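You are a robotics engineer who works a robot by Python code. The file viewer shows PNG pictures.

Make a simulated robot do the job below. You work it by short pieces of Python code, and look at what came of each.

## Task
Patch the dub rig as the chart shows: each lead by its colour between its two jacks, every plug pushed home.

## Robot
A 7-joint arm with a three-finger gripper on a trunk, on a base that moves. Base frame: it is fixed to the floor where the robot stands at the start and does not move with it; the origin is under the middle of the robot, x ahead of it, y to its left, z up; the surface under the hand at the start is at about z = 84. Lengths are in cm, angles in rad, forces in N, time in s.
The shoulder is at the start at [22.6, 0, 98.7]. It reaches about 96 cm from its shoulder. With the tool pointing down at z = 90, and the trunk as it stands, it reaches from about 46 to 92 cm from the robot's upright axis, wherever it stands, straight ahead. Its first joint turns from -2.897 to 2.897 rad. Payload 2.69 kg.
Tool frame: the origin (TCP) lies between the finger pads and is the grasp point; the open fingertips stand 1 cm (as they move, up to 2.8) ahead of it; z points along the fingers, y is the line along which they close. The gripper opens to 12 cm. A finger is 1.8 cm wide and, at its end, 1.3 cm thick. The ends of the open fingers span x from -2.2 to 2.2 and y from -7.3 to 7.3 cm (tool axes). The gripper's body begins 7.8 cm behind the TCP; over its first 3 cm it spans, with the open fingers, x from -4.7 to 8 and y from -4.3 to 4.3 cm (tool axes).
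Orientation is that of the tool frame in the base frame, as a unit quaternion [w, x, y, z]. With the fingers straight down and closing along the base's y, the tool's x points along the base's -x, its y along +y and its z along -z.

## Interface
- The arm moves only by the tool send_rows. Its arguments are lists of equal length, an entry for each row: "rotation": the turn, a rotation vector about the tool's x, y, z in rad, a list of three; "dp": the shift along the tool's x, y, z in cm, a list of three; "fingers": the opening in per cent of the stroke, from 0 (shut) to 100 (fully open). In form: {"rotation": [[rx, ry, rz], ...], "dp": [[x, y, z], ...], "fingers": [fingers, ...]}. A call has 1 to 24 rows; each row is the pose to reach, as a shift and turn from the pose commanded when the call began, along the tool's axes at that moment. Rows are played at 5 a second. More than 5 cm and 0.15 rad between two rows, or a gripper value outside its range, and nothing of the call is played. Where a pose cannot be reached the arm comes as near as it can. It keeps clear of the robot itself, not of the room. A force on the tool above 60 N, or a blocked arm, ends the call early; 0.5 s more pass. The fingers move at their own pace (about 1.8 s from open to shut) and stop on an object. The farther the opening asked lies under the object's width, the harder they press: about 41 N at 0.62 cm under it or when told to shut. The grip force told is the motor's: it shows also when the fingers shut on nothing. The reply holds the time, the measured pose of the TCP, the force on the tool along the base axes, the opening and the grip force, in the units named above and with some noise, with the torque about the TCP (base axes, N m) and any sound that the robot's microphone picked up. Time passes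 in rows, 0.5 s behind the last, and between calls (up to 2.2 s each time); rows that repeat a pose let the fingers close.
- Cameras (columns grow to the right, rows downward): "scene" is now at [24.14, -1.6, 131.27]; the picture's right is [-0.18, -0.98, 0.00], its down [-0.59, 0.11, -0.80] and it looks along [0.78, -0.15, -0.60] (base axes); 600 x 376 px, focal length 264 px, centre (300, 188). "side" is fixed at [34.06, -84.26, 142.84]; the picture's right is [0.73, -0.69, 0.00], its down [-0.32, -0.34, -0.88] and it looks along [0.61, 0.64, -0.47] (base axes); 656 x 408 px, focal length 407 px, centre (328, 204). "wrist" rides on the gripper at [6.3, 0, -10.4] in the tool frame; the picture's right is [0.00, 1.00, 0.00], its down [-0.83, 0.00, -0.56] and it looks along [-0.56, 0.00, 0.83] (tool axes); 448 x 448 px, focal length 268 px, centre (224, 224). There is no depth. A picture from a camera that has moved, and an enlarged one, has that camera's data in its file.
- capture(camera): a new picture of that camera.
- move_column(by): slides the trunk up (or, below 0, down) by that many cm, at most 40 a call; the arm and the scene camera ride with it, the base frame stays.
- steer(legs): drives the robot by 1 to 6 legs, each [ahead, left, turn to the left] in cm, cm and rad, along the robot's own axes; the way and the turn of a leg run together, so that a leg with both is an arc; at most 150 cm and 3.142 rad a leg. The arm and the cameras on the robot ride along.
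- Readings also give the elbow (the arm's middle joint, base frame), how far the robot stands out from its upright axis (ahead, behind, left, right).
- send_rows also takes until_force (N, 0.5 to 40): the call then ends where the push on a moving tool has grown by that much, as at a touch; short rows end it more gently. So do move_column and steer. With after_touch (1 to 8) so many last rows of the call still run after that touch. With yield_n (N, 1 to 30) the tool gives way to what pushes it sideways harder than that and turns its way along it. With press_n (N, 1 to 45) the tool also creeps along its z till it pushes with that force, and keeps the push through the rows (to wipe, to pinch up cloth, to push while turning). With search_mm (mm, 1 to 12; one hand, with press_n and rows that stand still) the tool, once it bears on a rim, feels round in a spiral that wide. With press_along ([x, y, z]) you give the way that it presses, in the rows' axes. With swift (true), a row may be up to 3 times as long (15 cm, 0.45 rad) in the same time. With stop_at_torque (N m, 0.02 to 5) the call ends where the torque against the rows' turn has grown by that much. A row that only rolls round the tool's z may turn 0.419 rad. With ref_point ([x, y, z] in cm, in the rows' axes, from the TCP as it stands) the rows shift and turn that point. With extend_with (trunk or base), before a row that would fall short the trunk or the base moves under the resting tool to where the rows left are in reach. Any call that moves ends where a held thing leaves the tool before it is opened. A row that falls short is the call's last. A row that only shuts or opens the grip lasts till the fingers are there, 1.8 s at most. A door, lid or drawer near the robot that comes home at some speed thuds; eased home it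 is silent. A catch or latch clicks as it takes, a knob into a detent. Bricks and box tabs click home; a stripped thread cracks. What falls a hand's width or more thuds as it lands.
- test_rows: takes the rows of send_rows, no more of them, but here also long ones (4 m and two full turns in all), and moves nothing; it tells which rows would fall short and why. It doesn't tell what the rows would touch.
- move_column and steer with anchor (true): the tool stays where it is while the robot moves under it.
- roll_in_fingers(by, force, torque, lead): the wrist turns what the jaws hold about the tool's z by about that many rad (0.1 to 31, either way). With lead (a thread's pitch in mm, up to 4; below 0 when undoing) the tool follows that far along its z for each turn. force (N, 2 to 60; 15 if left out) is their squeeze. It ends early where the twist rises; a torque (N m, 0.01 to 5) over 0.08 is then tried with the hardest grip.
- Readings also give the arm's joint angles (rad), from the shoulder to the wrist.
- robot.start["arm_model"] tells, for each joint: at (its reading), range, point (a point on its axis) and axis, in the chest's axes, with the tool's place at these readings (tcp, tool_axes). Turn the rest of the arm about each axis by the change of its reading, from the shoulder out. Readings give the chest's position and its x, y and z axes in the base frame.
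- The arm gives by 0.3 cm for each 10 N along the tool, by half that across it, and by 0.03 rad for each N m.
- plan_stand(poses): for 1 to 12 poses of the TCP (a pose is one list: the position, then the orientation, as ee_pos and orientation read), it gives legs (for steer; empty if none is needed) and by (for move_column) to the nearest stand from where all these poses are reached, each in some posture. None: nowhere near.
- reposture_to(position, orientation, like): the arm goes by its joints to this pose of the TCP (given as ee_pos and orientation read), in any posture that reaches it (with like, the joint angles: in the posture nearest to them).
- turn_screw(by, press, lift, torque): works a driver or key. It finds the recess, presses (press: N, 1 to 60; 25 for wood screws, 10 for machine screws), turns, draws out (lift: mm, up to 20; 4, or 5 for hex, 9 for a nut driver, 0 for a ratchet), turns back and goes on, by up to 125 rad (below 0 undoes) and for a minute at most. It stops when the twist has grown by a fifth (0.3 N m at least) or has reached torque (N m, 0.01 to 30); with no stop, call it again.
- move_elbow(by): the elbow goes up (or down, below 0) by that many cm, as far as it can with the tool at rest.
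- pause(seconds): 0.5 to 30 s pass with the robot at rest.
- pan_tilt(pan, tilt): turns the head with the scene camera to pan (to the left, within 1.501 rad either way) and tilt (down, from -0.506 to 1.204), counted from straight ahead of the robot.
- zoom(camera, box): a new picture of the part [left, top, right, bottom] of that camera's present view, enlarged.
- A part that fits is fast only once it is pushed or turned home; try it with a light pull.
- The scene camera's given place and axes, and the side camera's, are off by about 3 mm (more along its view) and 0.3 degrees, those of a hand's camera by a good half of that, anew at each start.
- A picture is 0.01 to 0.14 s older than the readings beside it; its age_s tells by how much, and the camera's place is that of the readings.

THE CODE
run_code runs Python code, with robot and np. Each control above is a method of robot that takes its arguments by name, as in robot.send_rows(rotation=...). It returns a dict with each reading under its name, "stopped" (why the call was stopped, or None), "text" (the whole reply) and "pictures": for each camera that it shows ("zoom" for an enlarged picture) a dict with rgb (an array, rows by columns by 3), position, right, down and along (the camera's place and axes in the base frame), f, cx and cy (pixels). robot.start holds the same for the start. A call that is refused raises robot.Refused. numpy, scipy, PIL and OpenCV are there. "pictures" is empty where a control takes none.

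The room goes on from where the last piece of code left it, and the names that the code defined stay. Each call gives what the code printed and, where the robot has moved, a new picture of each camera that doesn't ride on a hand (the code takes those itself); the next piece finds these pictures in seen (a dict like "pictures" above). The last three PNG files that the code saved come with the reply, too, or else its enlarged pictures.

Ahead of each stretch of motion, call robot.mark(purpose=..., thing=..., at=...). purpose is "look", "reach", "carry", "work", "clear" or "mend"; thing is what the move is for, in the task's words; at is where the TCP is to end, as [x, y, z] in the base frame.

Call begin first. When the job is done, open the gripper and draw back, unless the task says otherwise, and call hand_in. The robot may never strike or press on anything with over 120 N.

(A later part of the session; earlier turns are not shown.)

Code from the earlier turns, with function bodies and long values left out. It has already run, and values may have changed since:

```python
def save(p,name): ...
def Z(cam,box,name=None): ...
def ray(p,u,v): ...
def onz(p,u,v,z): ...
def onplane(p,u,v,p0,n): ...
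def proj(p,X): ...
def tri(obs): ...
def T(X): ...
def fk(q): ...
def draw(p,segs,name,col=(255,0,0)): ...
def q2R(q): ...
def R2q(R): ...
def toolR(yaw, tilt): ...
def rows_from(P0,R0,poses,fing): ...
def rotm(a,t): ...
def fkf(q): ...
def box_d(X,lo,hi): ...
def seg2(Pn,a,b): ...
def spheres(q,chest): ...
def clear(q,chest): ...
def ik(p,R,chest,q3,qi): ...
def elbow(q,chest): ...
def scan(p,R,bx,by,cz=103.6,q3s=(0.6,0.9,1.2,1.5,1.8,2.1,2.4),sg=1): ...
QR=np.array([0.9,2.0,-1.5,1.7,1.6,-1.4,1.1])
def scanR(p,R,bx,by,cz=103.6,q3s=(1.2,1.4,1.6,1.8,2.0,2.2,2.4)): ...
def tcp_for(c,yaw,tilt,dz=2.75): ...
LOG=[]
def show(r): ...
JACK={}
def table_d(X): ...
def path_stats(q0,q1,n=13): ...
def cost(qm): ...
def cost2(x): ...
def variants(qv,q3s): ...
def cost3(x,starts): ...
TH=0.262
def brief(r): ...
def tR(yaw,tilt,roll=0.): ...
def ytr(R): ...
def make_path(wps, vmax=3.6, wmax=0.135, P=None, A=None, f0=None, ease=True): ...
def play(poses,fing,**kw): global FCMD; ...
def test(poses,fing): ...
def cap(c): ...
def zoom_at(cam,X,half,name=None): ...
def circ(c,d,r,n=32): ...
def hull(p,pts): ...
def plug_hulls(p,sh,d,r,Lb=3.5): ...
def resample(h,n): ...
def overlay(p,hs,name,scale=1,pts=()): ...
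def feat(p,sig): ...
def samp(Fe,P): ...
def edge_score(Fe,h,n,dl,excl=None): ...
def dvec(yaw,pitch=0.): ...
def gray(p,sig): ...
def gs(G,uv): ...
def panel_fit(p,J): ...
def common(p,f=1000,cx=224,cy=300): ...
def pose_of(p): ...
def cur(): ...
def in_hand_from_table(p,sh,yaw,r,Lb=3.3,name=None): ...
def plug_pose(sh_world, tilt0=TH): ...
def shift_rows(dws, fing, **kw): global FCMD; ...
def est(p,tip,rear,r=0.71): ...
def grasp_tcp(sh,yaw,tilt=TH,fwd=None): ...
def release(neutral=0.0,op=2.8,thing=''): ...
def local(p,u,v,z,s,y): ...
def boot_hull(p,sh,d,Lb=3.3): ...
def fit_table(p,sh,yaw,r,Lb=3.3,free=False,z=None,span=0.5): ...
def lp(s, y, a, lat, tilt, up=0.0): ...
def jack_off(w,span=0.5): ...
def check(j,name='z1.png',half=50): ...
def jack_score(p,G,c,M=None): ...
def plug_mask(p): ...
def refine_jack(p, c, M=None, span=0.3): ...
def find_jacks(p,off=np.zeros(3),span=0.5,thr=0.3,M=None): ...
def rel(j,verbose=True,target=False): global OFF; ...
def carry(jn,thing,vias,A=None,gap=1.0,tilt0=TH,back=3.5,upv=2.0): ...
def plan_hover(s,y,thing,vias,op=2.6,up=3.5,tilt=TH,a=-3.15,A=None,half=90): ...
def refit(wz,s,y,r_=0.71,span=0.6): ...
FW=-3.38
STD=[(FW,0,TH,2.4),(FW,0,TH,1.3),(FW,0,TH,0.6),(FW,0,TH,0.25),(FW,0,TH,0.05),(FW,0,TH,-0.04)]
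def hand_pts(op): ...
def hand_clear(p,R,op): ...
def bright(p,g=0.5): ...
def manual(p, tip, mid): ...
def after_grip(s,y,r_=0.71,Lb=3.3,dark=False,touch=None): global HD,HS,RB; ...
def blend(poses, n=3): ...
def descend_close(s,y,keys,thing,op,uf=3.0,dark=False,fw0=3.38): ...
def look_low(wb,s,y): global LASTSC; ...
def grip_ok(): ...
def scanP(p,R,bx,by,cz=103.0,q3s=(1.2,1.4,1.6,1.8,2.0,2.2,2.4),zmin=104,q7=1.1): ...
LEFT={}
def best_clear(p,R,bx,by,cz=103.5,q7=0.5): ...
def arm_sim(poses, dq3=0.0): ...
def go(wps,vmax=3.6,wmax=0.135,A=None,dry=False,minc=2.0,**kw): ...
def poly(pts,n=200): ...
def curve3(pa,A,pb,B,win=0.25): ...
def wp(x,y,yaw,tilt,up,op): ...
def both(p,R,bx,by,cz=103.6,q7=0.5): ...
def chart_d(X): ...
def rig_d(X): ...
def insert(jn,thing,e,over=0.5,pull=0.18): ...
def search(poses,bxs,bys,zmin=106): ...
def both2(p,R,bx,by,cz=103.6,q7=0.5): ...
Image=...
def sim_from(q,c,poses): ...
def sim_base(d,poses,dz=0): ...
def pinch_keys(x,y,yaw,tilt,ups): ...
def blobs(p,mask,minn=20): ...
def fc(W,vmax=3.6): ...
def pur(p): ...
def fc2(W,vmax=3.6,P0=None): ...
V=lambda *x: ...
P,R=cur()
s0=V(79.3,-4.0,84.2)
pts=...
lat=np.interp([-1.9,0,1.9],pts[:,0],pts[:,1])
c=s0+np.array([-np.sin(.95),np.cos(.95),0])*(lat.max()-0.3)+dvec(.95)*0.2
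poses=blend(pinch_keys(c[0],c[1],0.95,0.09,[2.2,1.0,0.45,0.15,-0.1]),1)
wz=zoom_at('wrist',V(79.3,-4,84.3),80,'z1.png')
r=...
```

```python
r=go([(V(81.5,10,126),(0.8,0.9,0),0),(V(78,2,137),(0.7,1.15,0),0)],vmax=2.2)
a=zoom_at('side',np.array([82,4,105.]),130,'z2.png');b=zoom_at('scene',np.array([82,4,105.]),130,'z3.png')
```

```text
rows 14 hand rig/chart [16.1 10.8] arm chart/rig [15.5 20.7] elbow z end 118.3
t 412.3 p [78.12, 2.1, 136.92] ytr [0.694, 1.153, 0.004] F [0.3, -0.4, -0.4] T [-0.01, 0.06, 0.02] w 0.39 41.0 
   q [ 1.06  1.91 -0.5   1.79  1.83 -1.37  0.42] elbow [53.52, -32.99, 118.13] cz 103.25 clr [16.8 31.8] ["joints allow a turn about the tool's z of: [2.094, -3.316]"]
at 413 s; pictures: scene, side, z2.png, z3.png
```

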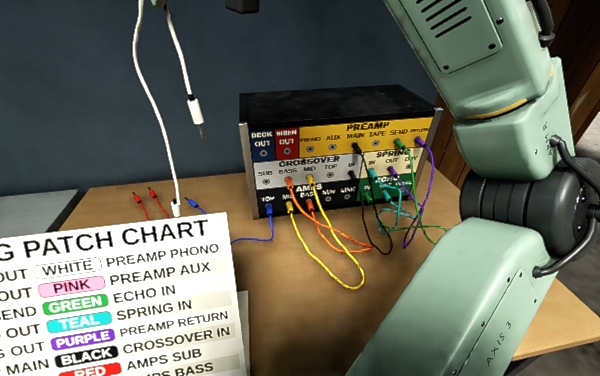

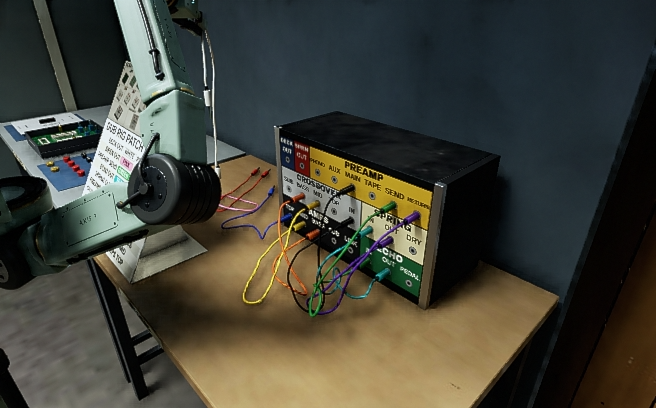

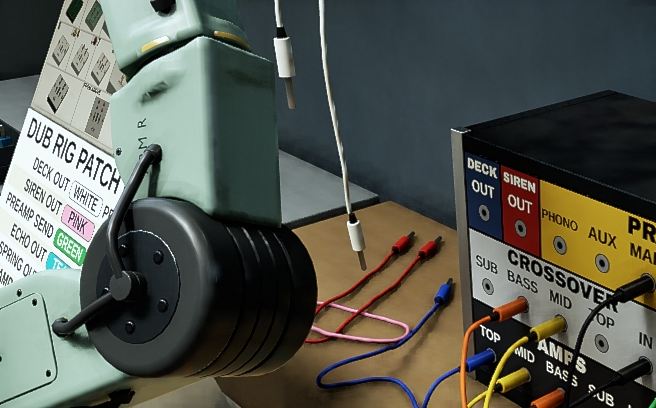

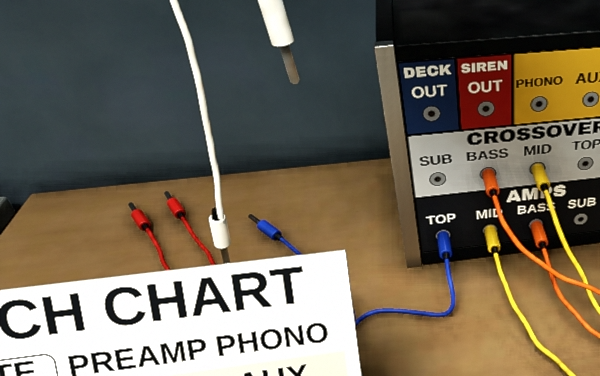

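```python
print(tri([(a,356,235),(b,220,232)]),tri([(a,291,108),(b,294,83)]))
W2=[(V(72,-11,135.5),(0.9,1.2,0),0),(V(63,-19,132),(1.15,1.15,0),0),(V(57.5,-21.5,128),(1.25,1.1,0),0)]
W3=[(V(56.5,-30,120),(1.25,0.95,0),0),(V(57.5,-39,109),(1.2,0.7,0),0)]
fc2(W2,2.8);fc2(W2+W3,2.8)
```

```text
(array([90.74, 14.99, 95.12]), [0.57, 0.57]) (array([ 78.3 ,   1.69, 116.28]), [0.21, 0.21])
every row is in reach min chart,rig,elbz,err,hang,table [ 17.   32.2 102.8   0.   12.6  12.2] err 0.01 [ 1.28  1.46 -0.1   1.69  2.48 -1.98 -0.08]
every row is in reach min chart,rig,elbz,err,hang,table [ 17.   32.2 101.7   0.   12.3  11.8] err 0.67 [ 1.94  1.62 -0.98  1.55  2.4  -2.01 -1.15]
at 416 s; pictures: scene, side
```

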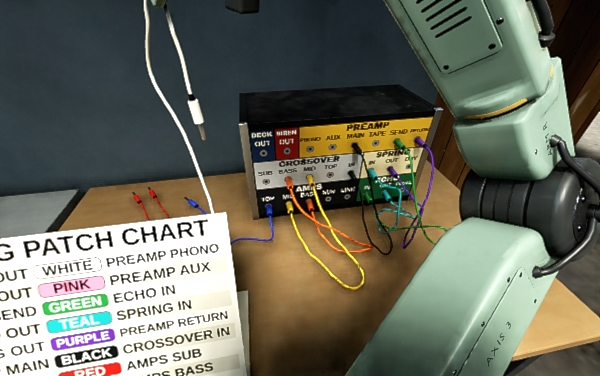

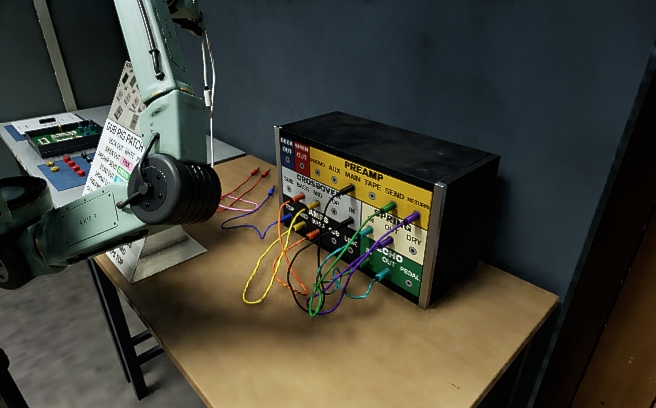

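```python
import time
tiles=[];TS=[]
for i in range(10):
    r_=robot.capture(camera='scene');p=r_['pictures']['scene'];tiles.append(np.asarray(p['rgb'])[120:240,140:260]);TS.append((r_.get('time_s'),p.get('age_s')))
print(TS)
Image.fromarray(np.vstack([np.hstack(tiles[:5]),np.hstack(tiles[5:])]).astype(np.uint8)).resize((1200,480),Image.LANCZOS).save('z1.png')
```

```text
[(None, 0.041), (None, 0.041), (None, 0.031), (None, 0.054), (None, 0.031), (None, 0.054), (None, 0.044), (None, 0.024), (None, 0.047), (None, 0.037)]
at 419 s; pictures: z1.png
```

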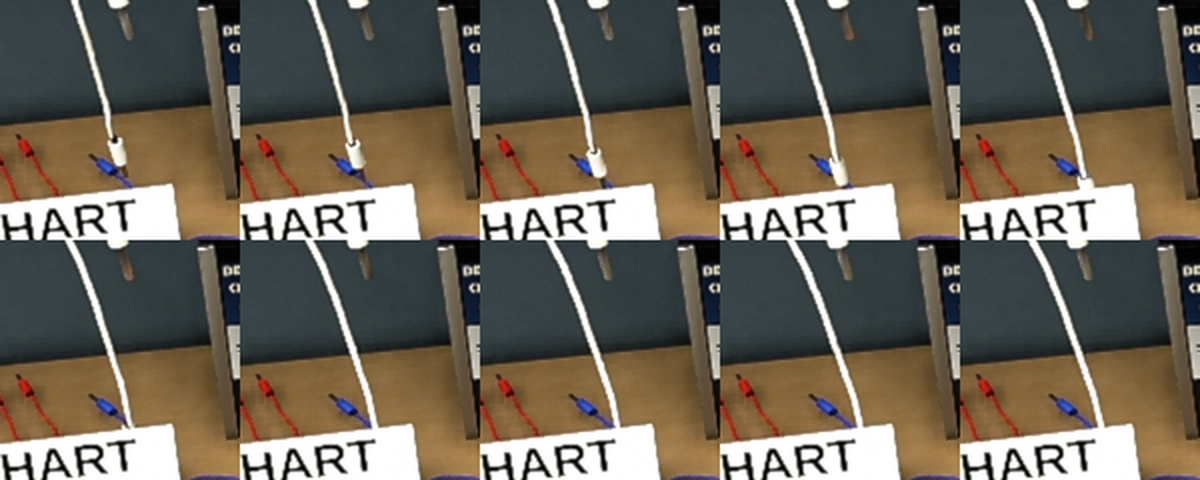

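```python
brief(robot.pause(seconds=15))
tiles=[]
for i in range(10):
    p=zoom_at('side',V(83,6,102),45);tiles.append(np.asarray(p['rgb'])[::2,::2][:,44:284])
Image.fromarray(np.vstack([np.hstack(tiles[:5]),np.hstack(tiles[5:])]).astype(np.uint8)).save('z1.png')
```

```text
t 436.7 p [78.08, 2.09, 136.92] ytr [0.694, 1.153, 0.004] F [-0.4, -0.4, -1.2] T [-0.01, -0.01, 0.0] w 0.39 41.2 
   q [ 1.06  1.91 -0.5   1.79  1.83 -1.37  0.42] elbow [53.52, -32.99, 118.13] cz 103.25 clr [16.8 31.8] ['mean force: [-0.09, 0.08, -0.5]']
at 439 s; pictures: scene, side, z1.png
```

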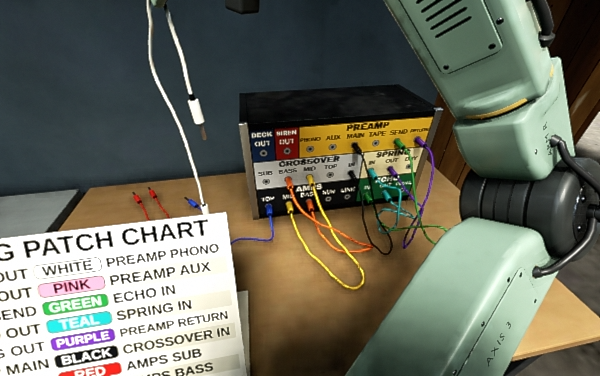

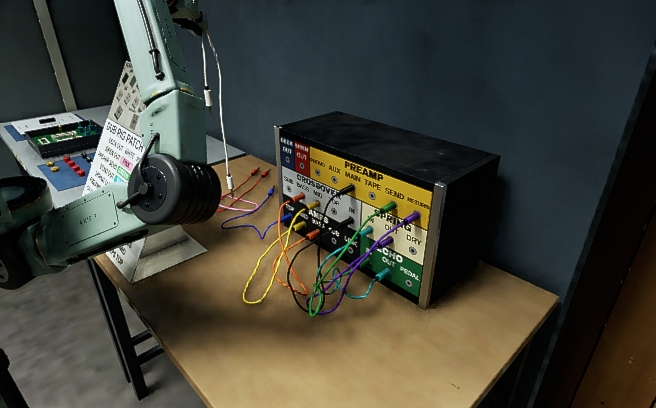

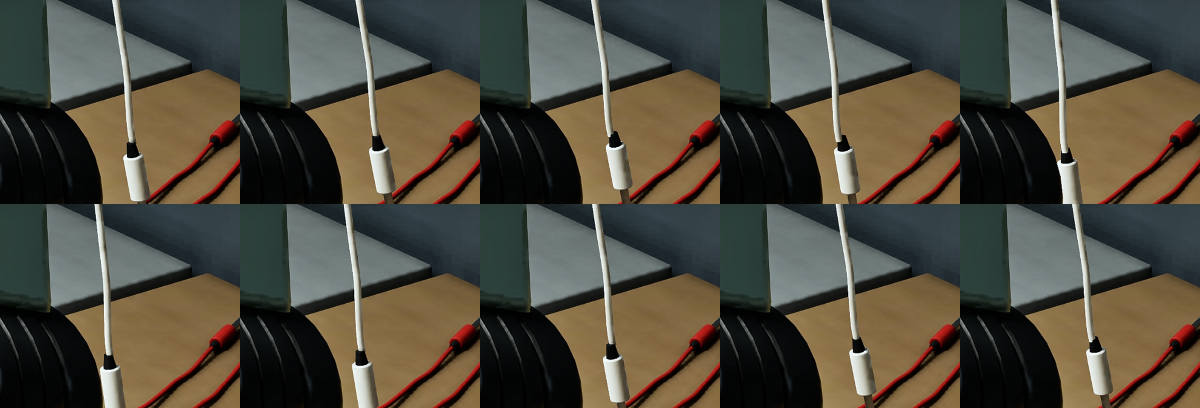

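```python
W2=[(V(73,-11,135.5),(0.9,1.2,0),0),(V(64,-19.5,132),(1.15,1.15,0),0),(V(58.5,-22,127.7),(1.2,1.12,0),0)]
W3=[(V(58,-31,120),(0.95,1.0,0),0),(V(59,-40,111),(0.5,0.65,0),0)]
W4=[(V(60.5,-46,102),(0.2,0.35,0),0),(V(61.5,-54,93),(0.1,0.15,0),0),(V(61.5,-58,89),(0.05,0.1,0),0)]
o=fc2(W2+W3+W4,2.8)
if o[:,3].max()<0.5:
    r=go(W2+W3,vmax=2.6)
    a=zoom_at('side',V(62,-32,92),150,'z2.png')
```

```text
every row is in reach min chart,rig,elbz,err,hang,table [17.  28.  98.1  0.  13.7 11.2] err 0.13 [ 1.79  1.38 -1.09  1.44  1.35 -1.92 -0.49]
rows 25 hand rig/chart [25.2 22.9] arm chart/rig [17.  32.1] elbow z end 99.3
t 443.0 p [60.9, -20.65, 130.24] ytr [1.182, 1.144, -0.002] F [0.5, -0.6, -0.4] T [-0.04, 0.01, -0.02] w 0.39 40.8 
   q [ 1.27  1.49 -0.13  1.67  2.4  -1.9  -0.09] elbow [47.27, -39.47, 104.37] cz 103.55 clr [16.9 37.7] ["joints allow a turn about the tool's z of: [3.491, -2.967]"] 
t 445.8 p [59.45, -39.92, 110.92] ytr [0.502, 0.654, 0.001] F [-0.6, 0.0, 0.3] T [0.0, -0.02, -0.03] w 0.39 40.7 
   q [ 2.03  1.53 -0.8   1.79  2.13 -1.78 -0.49] elbow [22.53, -38.56, 104.35] cz 103.52 clr [16.9 39.4] ["joints allow a turn about the tool's z of: [0.175, -2.618]"]
at 446 s; pictures: scene, side, z2.png
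```

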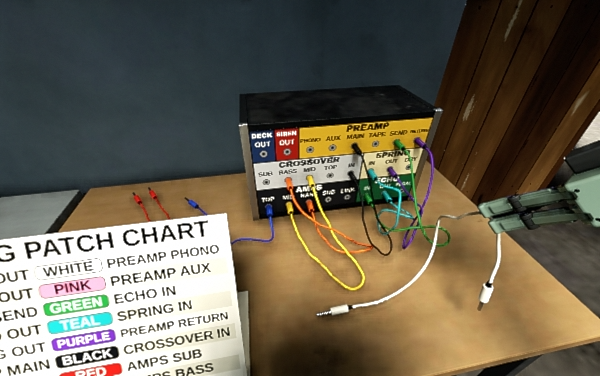

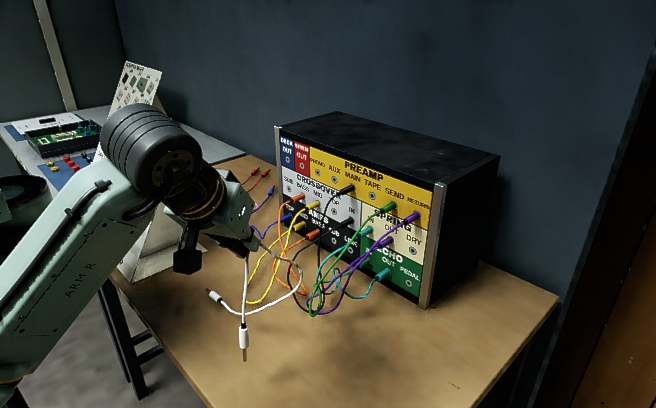

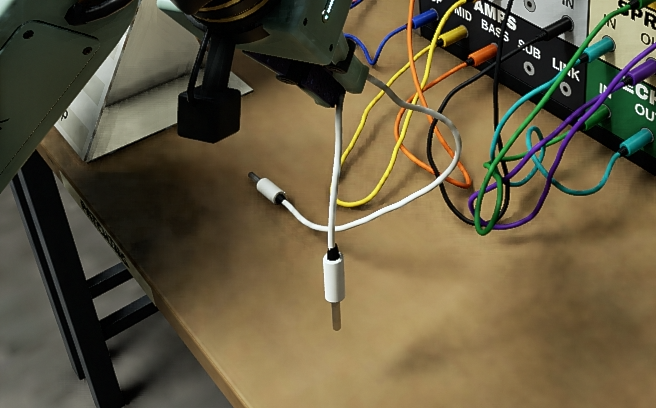

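```python
print(tri([(a,336,330),(seen['scene'],479,309)]))
W4=[(V(60.5,-46.5,103),(0.2,0.35,0),0),(V(61.5,-54,94.5),(0.05,0.15,0),0),(V(61.5,-59.5,88.5),(-0.05,0.1,0),0)]
o=fc2(W4,2.4)
r=go(W4,vmax=2.4)
a=zoom_at('side',V(62,-42,86),150,'z2.png')
```

```text
(array([ 55.86, -42.36,  90.62]), [0.07, 0.07])
every row is in reach min chart,rig,elbz,err,hang,table [ 16.9  28.1 104.2   0.   32.   17. ] err 0.01 [ 1.85  1.57 -1.35  1.39  1.57 -1.7  -0.41]
rows 15 hand rig/chart [27.6 35.4] arm chart/rig [16.9 28.1] elbow z end 104.2
t 452.2 p [61.15, -59.52, 88.71] ytr [-0.06, 0.094, -0.001] F [0.2, 0.2, 0.0] T [0.0, -0.02, 0.01] w 0.39 40.9 
   q [ 1.87  1.63 -1.41  1.4   1.64 -1.65 -0.4 ] elbow [29.05, -40.36, 106.21] cz 103.35 clr [16.9 28.6] ["joints allow a turn about the tool's z of: [3.316, -2.443]"]
at 452 s; pictures: scene, side, z2.png
```

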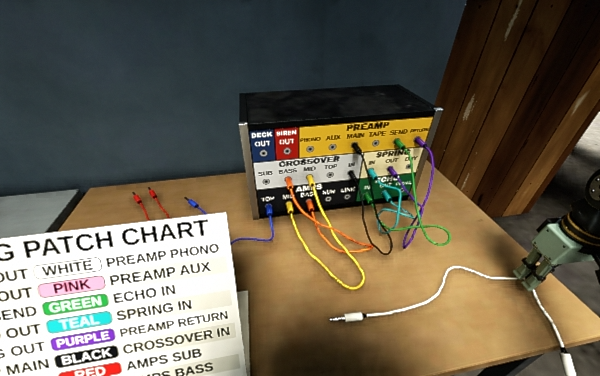

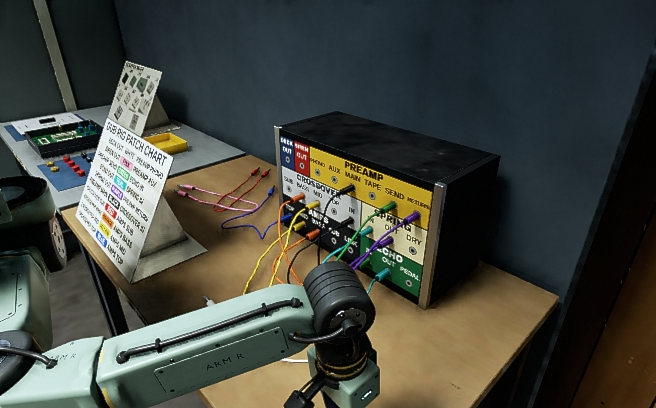

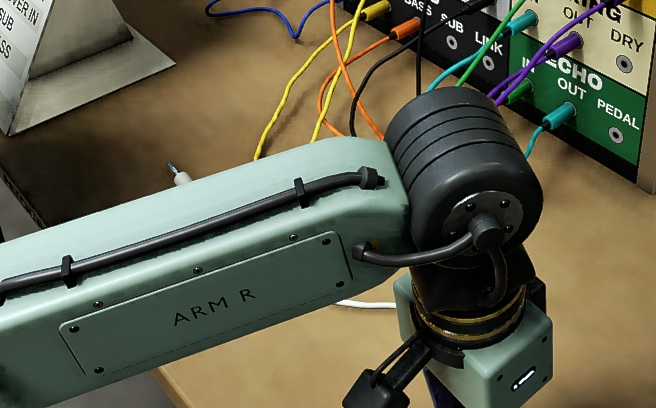

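```python
robot.mark(purpose='mend',thing='white lead',at=[73,-58.5,88.3])
W=[(V(64,-59.5,92.5),(0.05,0.1,0),0),(V(69,-59,92),(0.35,0.1,0),0),(V(73.5,-58.5,88.3),(0.55,0.1,0),0)]
o=fc2(W,2.0)
r=go(W,vmax=2.0)
b=zoom_at('scene',V(62,-48,85),110,'z2.png');a=zoom_at('side',V(62,-48,85),150,'z1.png')
```

```text
every row is in reach min chart,rig,elbz,err,hang,table [ 16.7  16.2 106.1   0.   99.   16.1] err 0.0 [ 1.52  1.64 -1.43  1.05  1.64 -1.68 -1.01]
rows 11 hand rig/chart [16.2 52.5] arm chart/rig [16.7 16.2] elbow z end 106.1
t 455.0 p [73.85, -58.71, 88.17] ytr [0.552, 0.1, 0.001] F [-0.4, -0.2, -0.7] T [0.01, 0.02, 0.01] w 0.39 41.5 
   q [ 1.51  1.64 -1.43  1.03  1.65 -1.67 -1.01] elbow [41.56, -40.56, 106.05] cz 103.02 clr [16.7 16.2] ["joints allow a turn about the tool's z of: [4.014, -1.92]"]
at 455 s; pictures: scene, side, z2.png, z1.png
```

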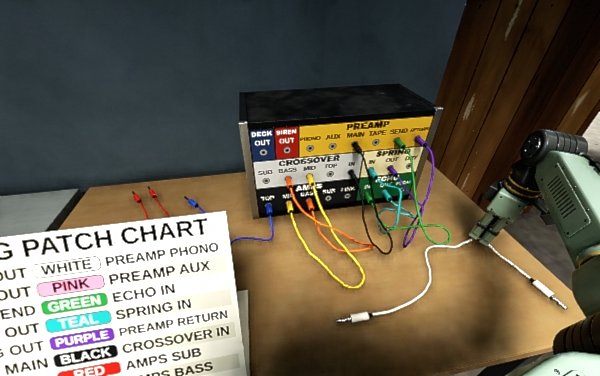

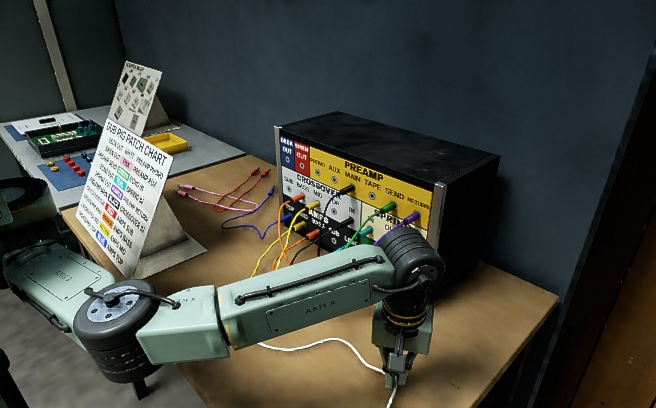

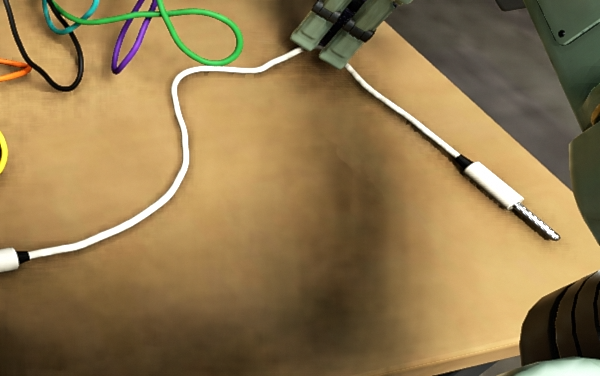

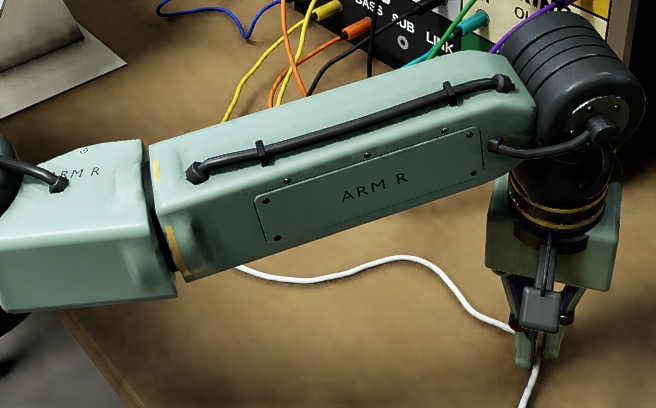

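```python
P,R=cur();robot.mark(purpose='clear',thing='white lead',at=(P+[0,0,6]).tolist())
r=shift_rows([[0,0,0],[0,0,0.6]],[12,2.6/12*100])
b=zoom_at('scene',V(62,-48,85),110,'z2.png')
s_=zoom_at('scene',V(106,24,85),40,'z1.png')
for nm in ('redR','redL'):
    s,y=LEFT[nm];pl,Rl=lp(s,y,FW,0,TH,0)
    for bx,by in [(22,-14),(24.5,-19),(24.5,-14),(27,-19),(27,-23),(30,-23)]: print(nm,bx,by,both2(pl,Rl,bx,by,103.3,0.4))
```

```text
t 456.1 p [73.66, -58.62, 88.73] ytr [0.55, 0.102, 0.0] F [0.7, -1.0, 0.3] T [0.02, 0.03, -0.04] w 2.61 0.0 
   q [ 1.51  1.65 -1.42  1.03  1.65 -1.68 -1.01] elbow [41.71, -40.62, 106.17] cz 103.02 clr [16.7 16.3] ["joints allow a turn about the tool's z of: [4.014, -1.92]"] 
redR 22 -14 [(106, 3.2, 2.8), (109, 3.2, 3.0), (111, 2.8, 3.6), (112, 2.0, 4.6), (114, 1.1, 6.0), (115, 0.4, 7.7)]
redR 24.5 -19 [(106, 5.6, 2.0), (108, 5.6, 2.1), (110, 5.3, 2.6), (112, 4.6, 3.4), (113, 3.7, 4.6), (114, 2.7, 6.1)]
redR 24.5 -14 [(106, 5.2, 0.3), (109, 5.2, 0.5), (112, 4.7, 1.3), (114, 3.8, 2.7), (116, 2.9, 4.8), (118, 2.2, 7.0)]
redR 27 -19 [(106, 8.0, -0.6), (109, 8.0, -0.5), (111, 7.5, 0.1), (114, 6.8, 1.3), (115, 5.8, 3.2), (117, 4.7, 5.2)]
redR 27 -23 [(106, 7.6, 1.3), (108, 7.6, 1.4), (109, 7.3, 1.8), (111, 6.8, 2.5), (112, 5.9, 3.5), (113, 4.9, 4.7)]
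redR 30 -23 [(106, 10.7, -1.5), (109, 10.7, -1.4), (111, 10.4, -1.0), (113, 9.7, -0.0), (115, 8.7, 1.7), (116, 7.6, 3.6)]
redL 22 -14 [(106, 0.7, 6.4), (108, 0.7, 6.5), (110, 0.4, 7.0), (112, -0.3, 7.9), (113, -1.2, 9.0), (114, -1.7, 10.4)]
redL 24.5 -19 [(106, 2.3, 6.4), (108, 2.3, 6.5), (109, 2.1, 6.8), (110, 1.6, 7.4), (111, 0.8, 8.3), (112, -0.0, 9.3)]
redL 24.5 -14 [(106, 3.1, 3.7), (109, 3.1, 4.0), (111, 2.6, 4.6), (114, 1.9, 5.8), (115, 1.0, 7.5), (117, 0.5, 9.2)]
redL 27 -19 [(106, 5.4, 3.1), (108, 5.5, 3.2), (111, 5.1, 3.8), (112, 4.5, 4.7), (114, 3.6, 6.0), (115, 2.6, 7.5)]
redL 27 -23 [(107, 2.8, 7.2), (107, 2.8, 7.2), (108, 2.7, 7.4), (108, 2.4, 7.8), (109, 1.9, 8.3), (109, 1.3, 9.0)]
redL 30 -23 [(106, 7.9, 1.9), (108, 7.9, 2.1), (110, 7.7, 2.6), (112, 7.1, 3.4), (113, 6.3, 4.5), (114, 5.2, 5.8)]
at 456 s; pictures: scene, side, z2.png, z1.png
```

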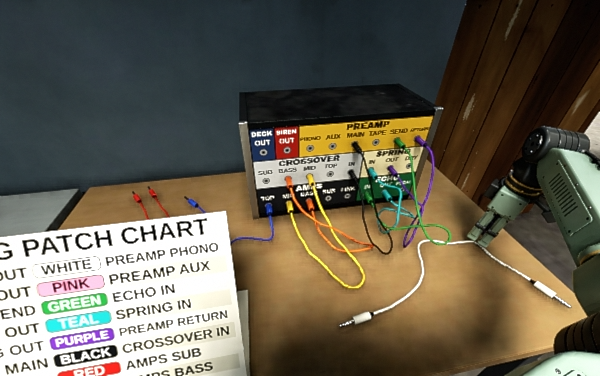

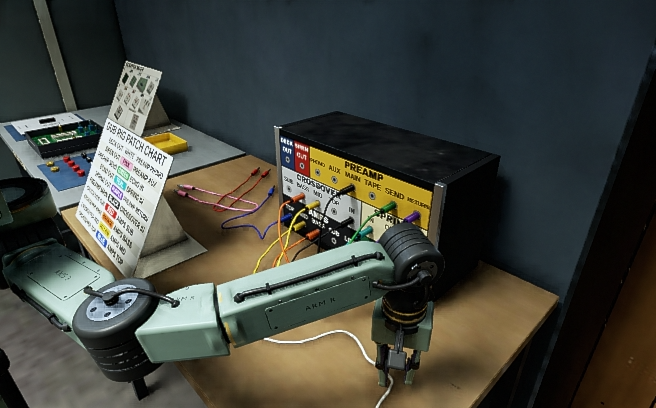

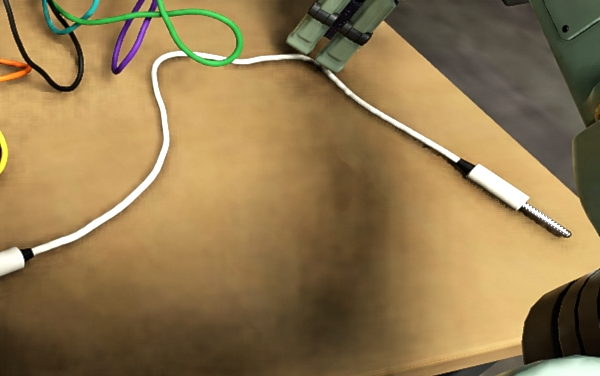

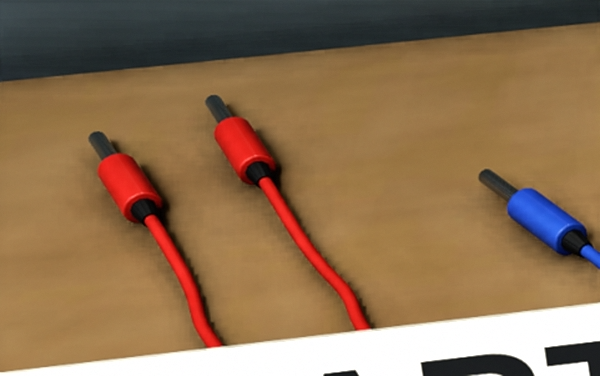

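```python
sr,yr=LEFT['redR'];print(est(s_,(213,97),(255,168)),est(s_,(95,133),(140,207)))
P,R=cur();robot.mark(purpose='reach',thing='red lead',at=lp(sr,yr,FW,0,TH,0)[0].tolist())
r=go([(P+[0,0.3,5],(0.52,0.12,0),2.6),(V(74.5,-50,106),(0.45,0.2,0),2.8),(V(78,-30,112),(0.4,TH,0),2.8),(V(81,-12,110),(0.4,TH,0),2.8)])
bx,by,bh=LOG[-1]['robot x, y, heading'];print(bx,by,bh)
o,q=sim_base((23.8-bx,-18.5-by),[cur()]);print(o,q)
r=brief(robot.steer(legs=[[23.8-bx,-18.5-by,0]],anchor=True));print(LOG[-1]['robot x, y, heading'])
```

```text
(array([111.08,  27.94,  84.71]), np.float64(0.5017309713718319), np.float64(6.309422800087587)) (array([109.25,  32.01,  84.71]), np.float64(0.5404895960695594), np.float64(6.470549191701312))
rows 19 hand rig/chart [ 8.8 13. ] arm chart/rig [16.6 16.2] elbow z end 121.2
t 460.4 p [81.31, -11.99, 110.18] ytr [0.396, 0.258, -0.001] F [-0.6, -0.1, -0.3] T [0.0, 0.02, 0.02] w 2.81 0.1 
   q [ 1.23  1.95 -1.06  1.79  2.   -1.7   0.35] elbow [50.0, -34.77, 118.59] cz 103.37 clr [16.8 16. ] ["joints allow a turn about the tool's z of: [0.698, -3.316]"] 
13.1 -4.92 0.007
[[ 15.35  16.07 122.71   0.  ]] [ 1.19  2.08 -0.9   2.11  2.18 -1.61  0.77]
t 464.4 p [81.31, -12.03, 110.13] ytr [0.394, 0.258, 0.002] F [-0.3, -0.2, 0.1] T [-0.04, -0.01, -0.04] w 2.81 0.0 
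   q [ 1.18  2.07 -0.91  2.11  2.17 -1.61  0.78] elbow [60.72, -45.76, 122.43] cz 103.42 clr [15.5 15.9]  
[23.8, -18.8, 0.001]
at 464 s; pictures: scene, side
```

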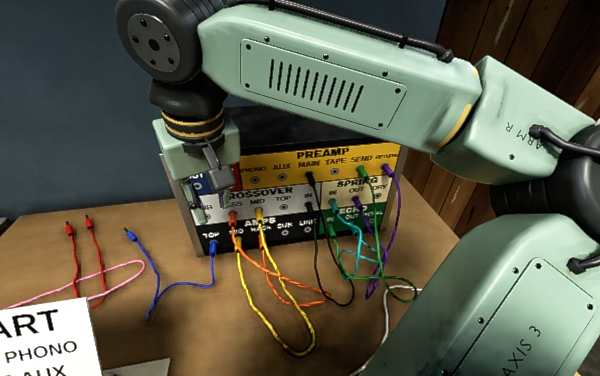

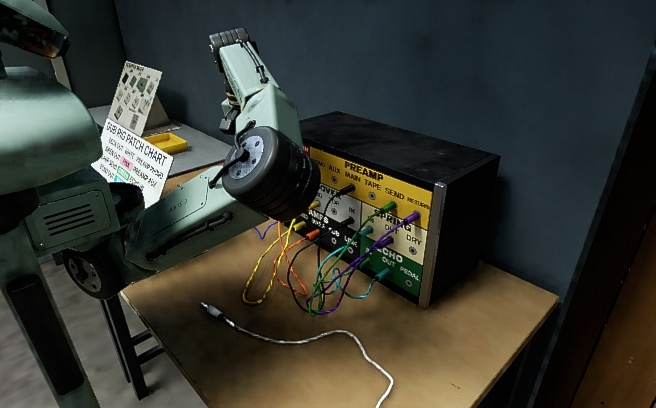

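```python
b=zoom_at('scene',V(95,22,85),85,'z2.png')
ph,Rh=lp(sr,yr,FW,0,TH,3.5)
WR=[(V(85,2,106),(0.45,TH,0),2.8),(V(93,16,100),(0.5,TH,0),2.8),(V(101.5,24,95),(0.52,TH,0),2.8),(ph,(yr,TH,0),2.8)]
def along(W,bx,by,step=2,q7=0.4):
    poses,f_=make_path(W)
    for p,Rr in poses[::step]+[poses[-1]]: print(p.round(0),both2(p,Rr,bx,by,103.3,q7)[:3], scanlow(p,Rr,bx,by,q7))
def scanlow(p,R,bx,by,q7):
    chest=np.array([bx+12.7,by,103.3]);qi=QR.copy();qi[6]=q7;q,e=ik(np.array(p,float),R,chest,-1.25,qi);c=clear(q,chest);return (round(elbow(q,chest)[2]),round(c[0],1),round(c[1],1),round(e,1))
along(WR,23.8,-18.8)
o=fc2(WR)
```

```text
[ 81. -11. 110.] [] (124, 15.7, 6.4, np.float64(9.3))
[ 83.  -5. 108.] [] (124, 15.7, 7.3, np.float64(6.6))
[ 85.   1. 106.] [] (124, 14.7, 9.2, np.float64(2.3))
[ 87.   7. 104.] [] (120, 14.9, 10.2, np.float64(0.0))
[ 91.  13. 102.] [(123, 15.7, 10.4)] (114, 15.7, 4.7, np.float64(0.0))
[95. 18. 99.] [(117, 14.7, 5.0), (122, 15.0, 8.1)] (110, 13.7, 1.2, np.float64(0.0))
[100.  23.  96.] [(113, 11.4, 0.9), (117, 11.3, 3.5), (120, 11.1, 6.3)] (107, 10.5, -0.1, np.float64(0.0))
[105.  26.  93.] [(109, 7.3, 1.1), (112, 7.3, 1.6), (114, 6.8, 2.9)] (106, 6.6, 1.4, np.float64(0.0))
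[108.  27.  91.] [(108, 4.1, 3.5), (110, 4.1, 3.6), (111, 3.8, 4.1)] (106, 3.6, 3.8, np.float64(0.0))
[108.  27.  91.] [(108, 4.1, 3.5), (110, 4.1, 3.6), (111, 3.8, 4.1)] (106, 3.6, 3.8, np.float64(0.0))
every row is in reach min chart,rig,elbz,err,hang,table [  4.1   1.9 110.4   0.   29.8  13.2] err 0.02 [-0.35  1.79 -1.79  0.6   1.76 -1.39  0.42]
at 464 s; pictures: scene, side, z2.png
```

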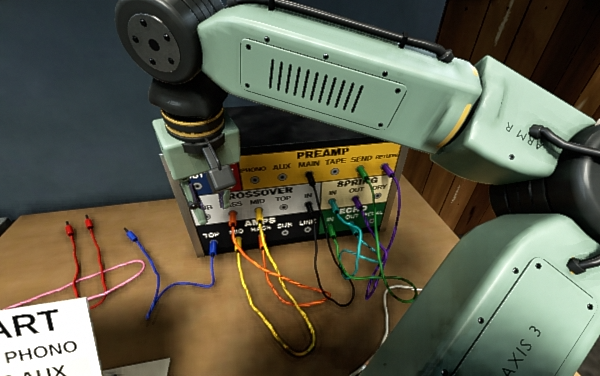

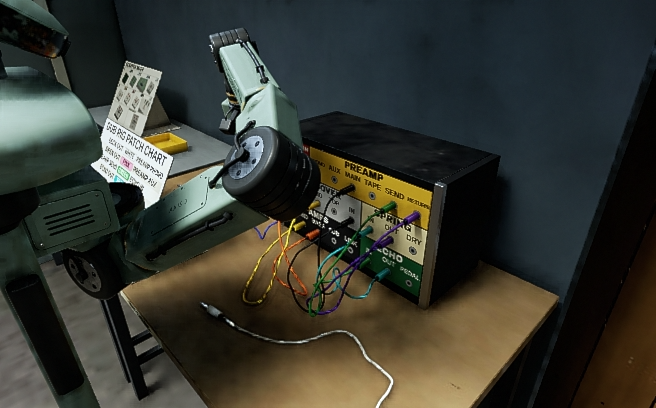

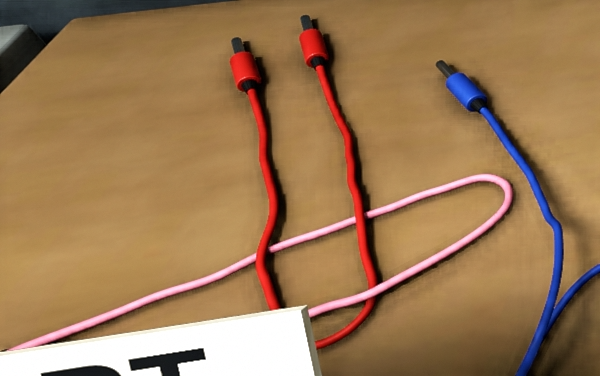

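```python
WR=[(V(84,4,106),(0.45,TH,0),2.8),(V(90,22,101),(0.5,TH,0),2.8),(V(100,29.5,96),(0.52,TH,0),2.8),(ph,(yr,TH,0),2.8)]
along(WR,23.8,-18.8)
o=fc2(WR)
```

```text
[ 81. -11. 110.] [] (124, 15.7, 6.4, np.float64(9.4))
[ 82.  -5. 108.] [] (124, 15.7, 7.4, np.float64(6.9))
[ 83.   1. 107.] [] (124, 14.1, 9.8, np.float64(3.1))
[ 85.   8. 105.] [] (122, 13.3, 12.2, np.float64(0.0))
[ 87.  15. 103.] [] (116, 14.1, 6.5, np.float64(0.0))
[ 89.  21. 101.] [(120, 13.8, 8.3)] (112, 12.7, 3.9, np.float64(0.0))
[94. 26. 99.] [(115, 9.9, 4.8), (119, 10.2, 8.1)] (109, 9.0, 2.8, np.float64(0.0))
[99. 29. 96.] [(112, 6.1, 4.5), (114, 6.1, 5.6), (117, 5.9, 7.5)] (108, 5.3, 4.6, np.float64(0.0))
[105.  28.  93.] [(109, 4.3, 4.2), (111, 4.3, 4.4), (113, 4.0, 5.1)] (107, 3.7, 4.6, np.float64(0.0))
[108.  27.  91.] [(108, 4.1, 3.5), (110, 4.1, 3.6), (111, 3.8, 4.1)] (106, 3.6, 3.8, np.float64(0.0))
[108.  27.  91.] [(108, 4.1, 3.5), (110, 4.1, 3.6), (111, 3.8, 4.1)] (106, 3.6, 3.8, np.float64(0.0))
every row is in reach min chart,rig,elbz,err,hang,table [  4.1   3.6 110.4   0.   29.7  13.2] err 0.02 [-0.35  1.78 -1.78  0.6   1.75 -1.39  0.43]
at 464 s; pictures: scene, side
```

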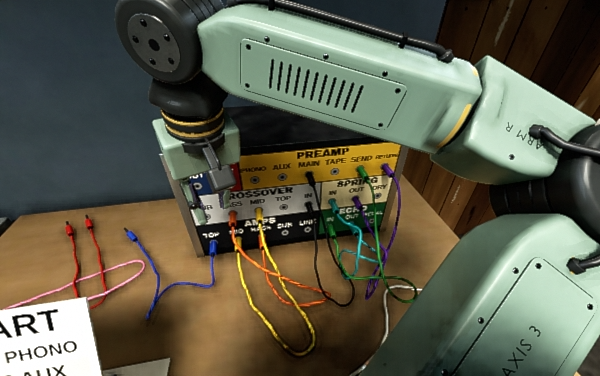

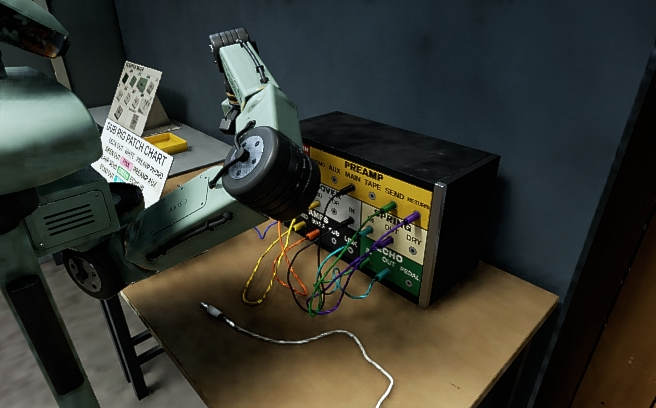

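```python
wz=plan_hover(sr,yr,'red lead',WR[:-1],op=2.8,a=FW)
```

```text
rows 19 hand rig/chart [7.  7.4] arm chart/rig [4.1 3.6] elbow z end 110.4
t 468.5 p [108.02, 26.61, 90.7] ytr [0.512, 0.262, 0.002] F [-0.2, 0.5, 0.1] T [0.0, 0.05, -0.04] w 2.81 0.2 
   q [-0.34  1.71 -1.53  0.61  1.51 -1.47  0.44] elbow [79.05, -3.41, 108.51] cz 103.31 clr [4.5 3. ] ["joints allow a turn about the tool's z of: [2.443, -3.316]"]
at 469 s; pictures: scene, side, z1.png
```

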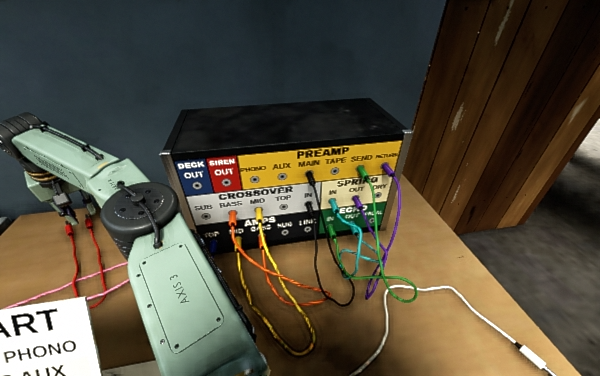

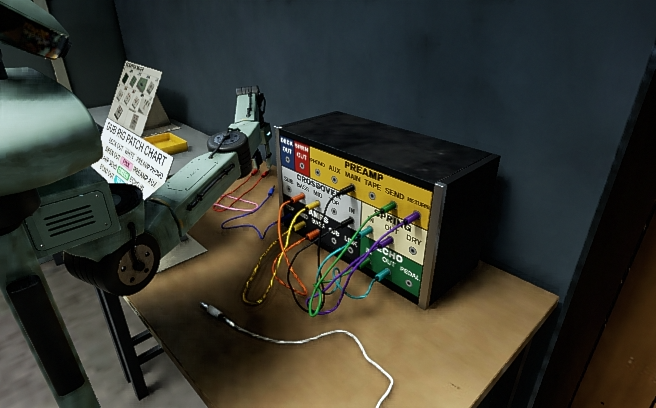

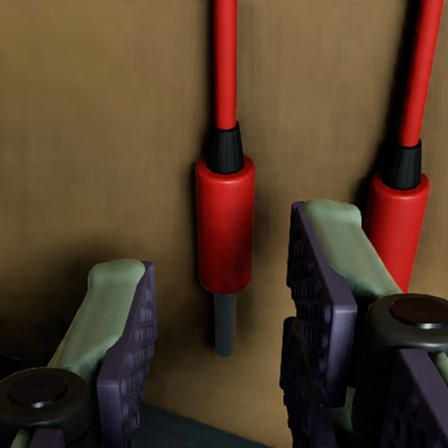

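```python
s2,y2=manual(wz,(225,356),(226,171));sr,yr=refit(bright(wz,0.7),s2,y2,span=0.2);print(s2,y2)
wz=descend_close(sr,yr,STD,'red lead',2.8,dark=True)
if wz is not None and grip_ok():
    P,R=cur()
    WL=[(P+[-1.2,0.8,4],(0.52,0.3,0),0),(V(102.5,30,101),(0.52,0.5,0),0),(V(98.5,28,112),(0.5,0.7,0),0),(V(93,20,119),(0.4,0.7,0),0)]
    along(WL,23.8,-18.8,3);o=fc2(WL,2.8)
```

```text
plug [110.63  28.22  84.71] 0.521 score 8.6
[110.7   28.26  84.71] 0.5196380633775826
t 470.5 p [107.93, 26.4, 87.22] ytr [0.512, 0.263, -0.0] F [1.9, 0.3, 1.7] T [0.03, 0.03, 0.0] w 2.81 0.1 
   q [-0.31  1.66 -1.54  0.67  1.48 -1.43  0.47] elbow [79.72, -4.38, 106.52] cz 103.31 clr [5.2 2.2] ["joints allow a turn about the tool's z of: [2.443, -3.316]"] 
forward 3.02 left 0.19 dyaw 0.002 up 0.0 score 8.7
t 471.8 p [107.29, 26.64, 87.19] ytr [0.521, 0.264, 0.002] F [0.1, 1.7, 3.6] T [0.05, 0.01, 0.0] w 1.43 40.7 
   q [-0.29  1.66 -1.53  0.71  1.48 -1.43  0.49] elbow [79.89, -4.82, 106.5] cz 103.31 clr [5.7 1.9] ['mean force: [-0.92, 1.11, 2.85]', "joints allow a turn about the tool's z of: [2.443, -3.491]"] 
HS [-2.76 -0.1   3.41] HD [-0.965, -0.025, 0.263] P [107.43  26.57  87.28] forward 3.56
[107.  27.  88.] [(107, 5.5, 2.2), (109, 5.5, 2.4), (110, 5.1, 2.9)] (104, 4.9, 2.6, np.float64(0.0))
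[104.  29.  97.] [(111, 7.1, 2.8), (114, 7.0, 4.0), (117, 6.8, 6.0)] (108, 6.3, 2.9, np.float64(0.0))
[101.  29. 107.] [(118, 10.0, 7.4), (121, 10.6, 10.5)] (112, 9.0, 4.0, np.float64(0.0))
[ 96.  25. 116.] [] (119, 12.0, 8.5, np.float64(0.0))
[ 93.  20. 119.] [] (124, 15.4, 12.7, np.float64(0.2))
[ 93.  20. 119.] [] (124, 15.4, 12.7, np.float64(0.2))
every row is in reach min chart,rig,elbz,err,hang,table [  5.7   2.  106.9   0.   48.3  13. ] err 0.01 [ 0.14  2.13 -1.21  1.52  1.51 -1.59  1.07]
at 472 s; pictures: scene, side, z1.png, z3.png, z2.png
```

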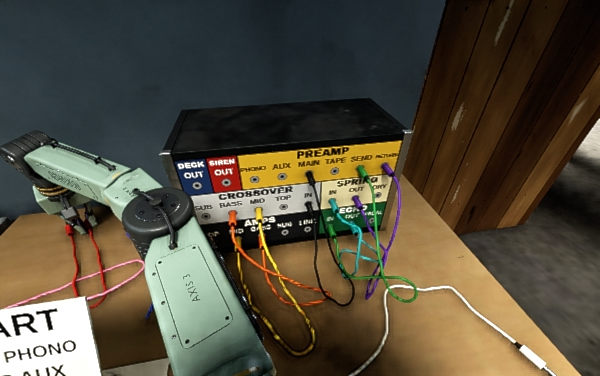

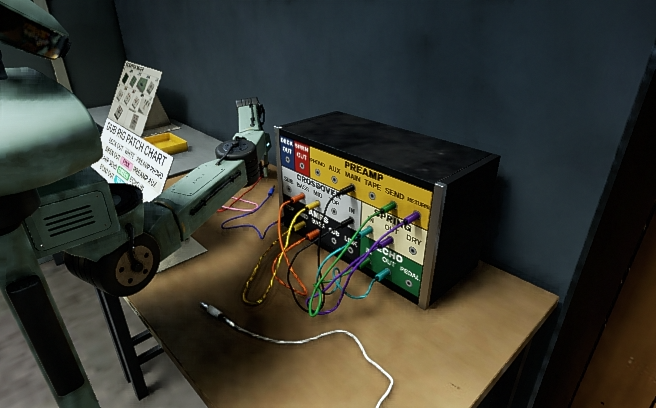

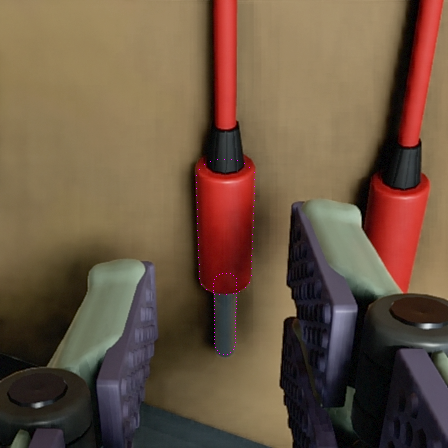

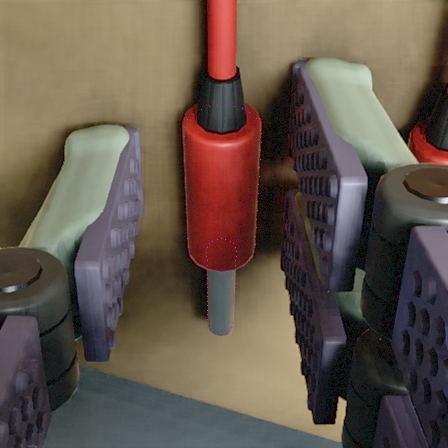

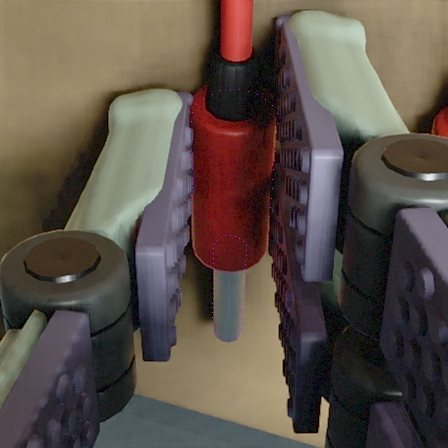

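```python
robot.mark(purpose='carry',thing='red lead',at=plug_pose(JACK['CROSSOVER SUB'])[0].tolist())
WL=[(P+[-0.6,1.5,4],(0.52,0.3,0),0),(V(103,31,101),(0.52,0.48,0),0),(V(99.5,29.5,112),(0.5,0.68,0),0),(V(93.5,21,118.5),(0.4,0.68,0),0)]
r=go(WL,vmax=2.8,minc=1.5)
b=zoom_at('scene',V(93,20,92),110,'z2.png');a=zoom_at('side',V(93,20,90),70,'z1.png')
```

```text
rows 17 hand rig/chart [20.8 17.1] arm chart/rig [4.9 2.2] elbow z end 123.4
t 475.7 p [93.74, 21.17, 118.28] ytr [0.393, 0.671, -0.003] F [-1.2, 0.6, -0.8] T [-0.01, -0.01, 0.03] w 1.43 40.8 
   q [ 0.03  2.   -1.12  1.46  1.35 -1.74  1.04] elbow [78.91, -16.49, 119.68] cz 103.45 clr [12.9  8.6] ["joints allow a turn about the tool's z of: [2.094, -4.014]"]
at 476 s; pictures: scene, side, z2.png, z1.png
```

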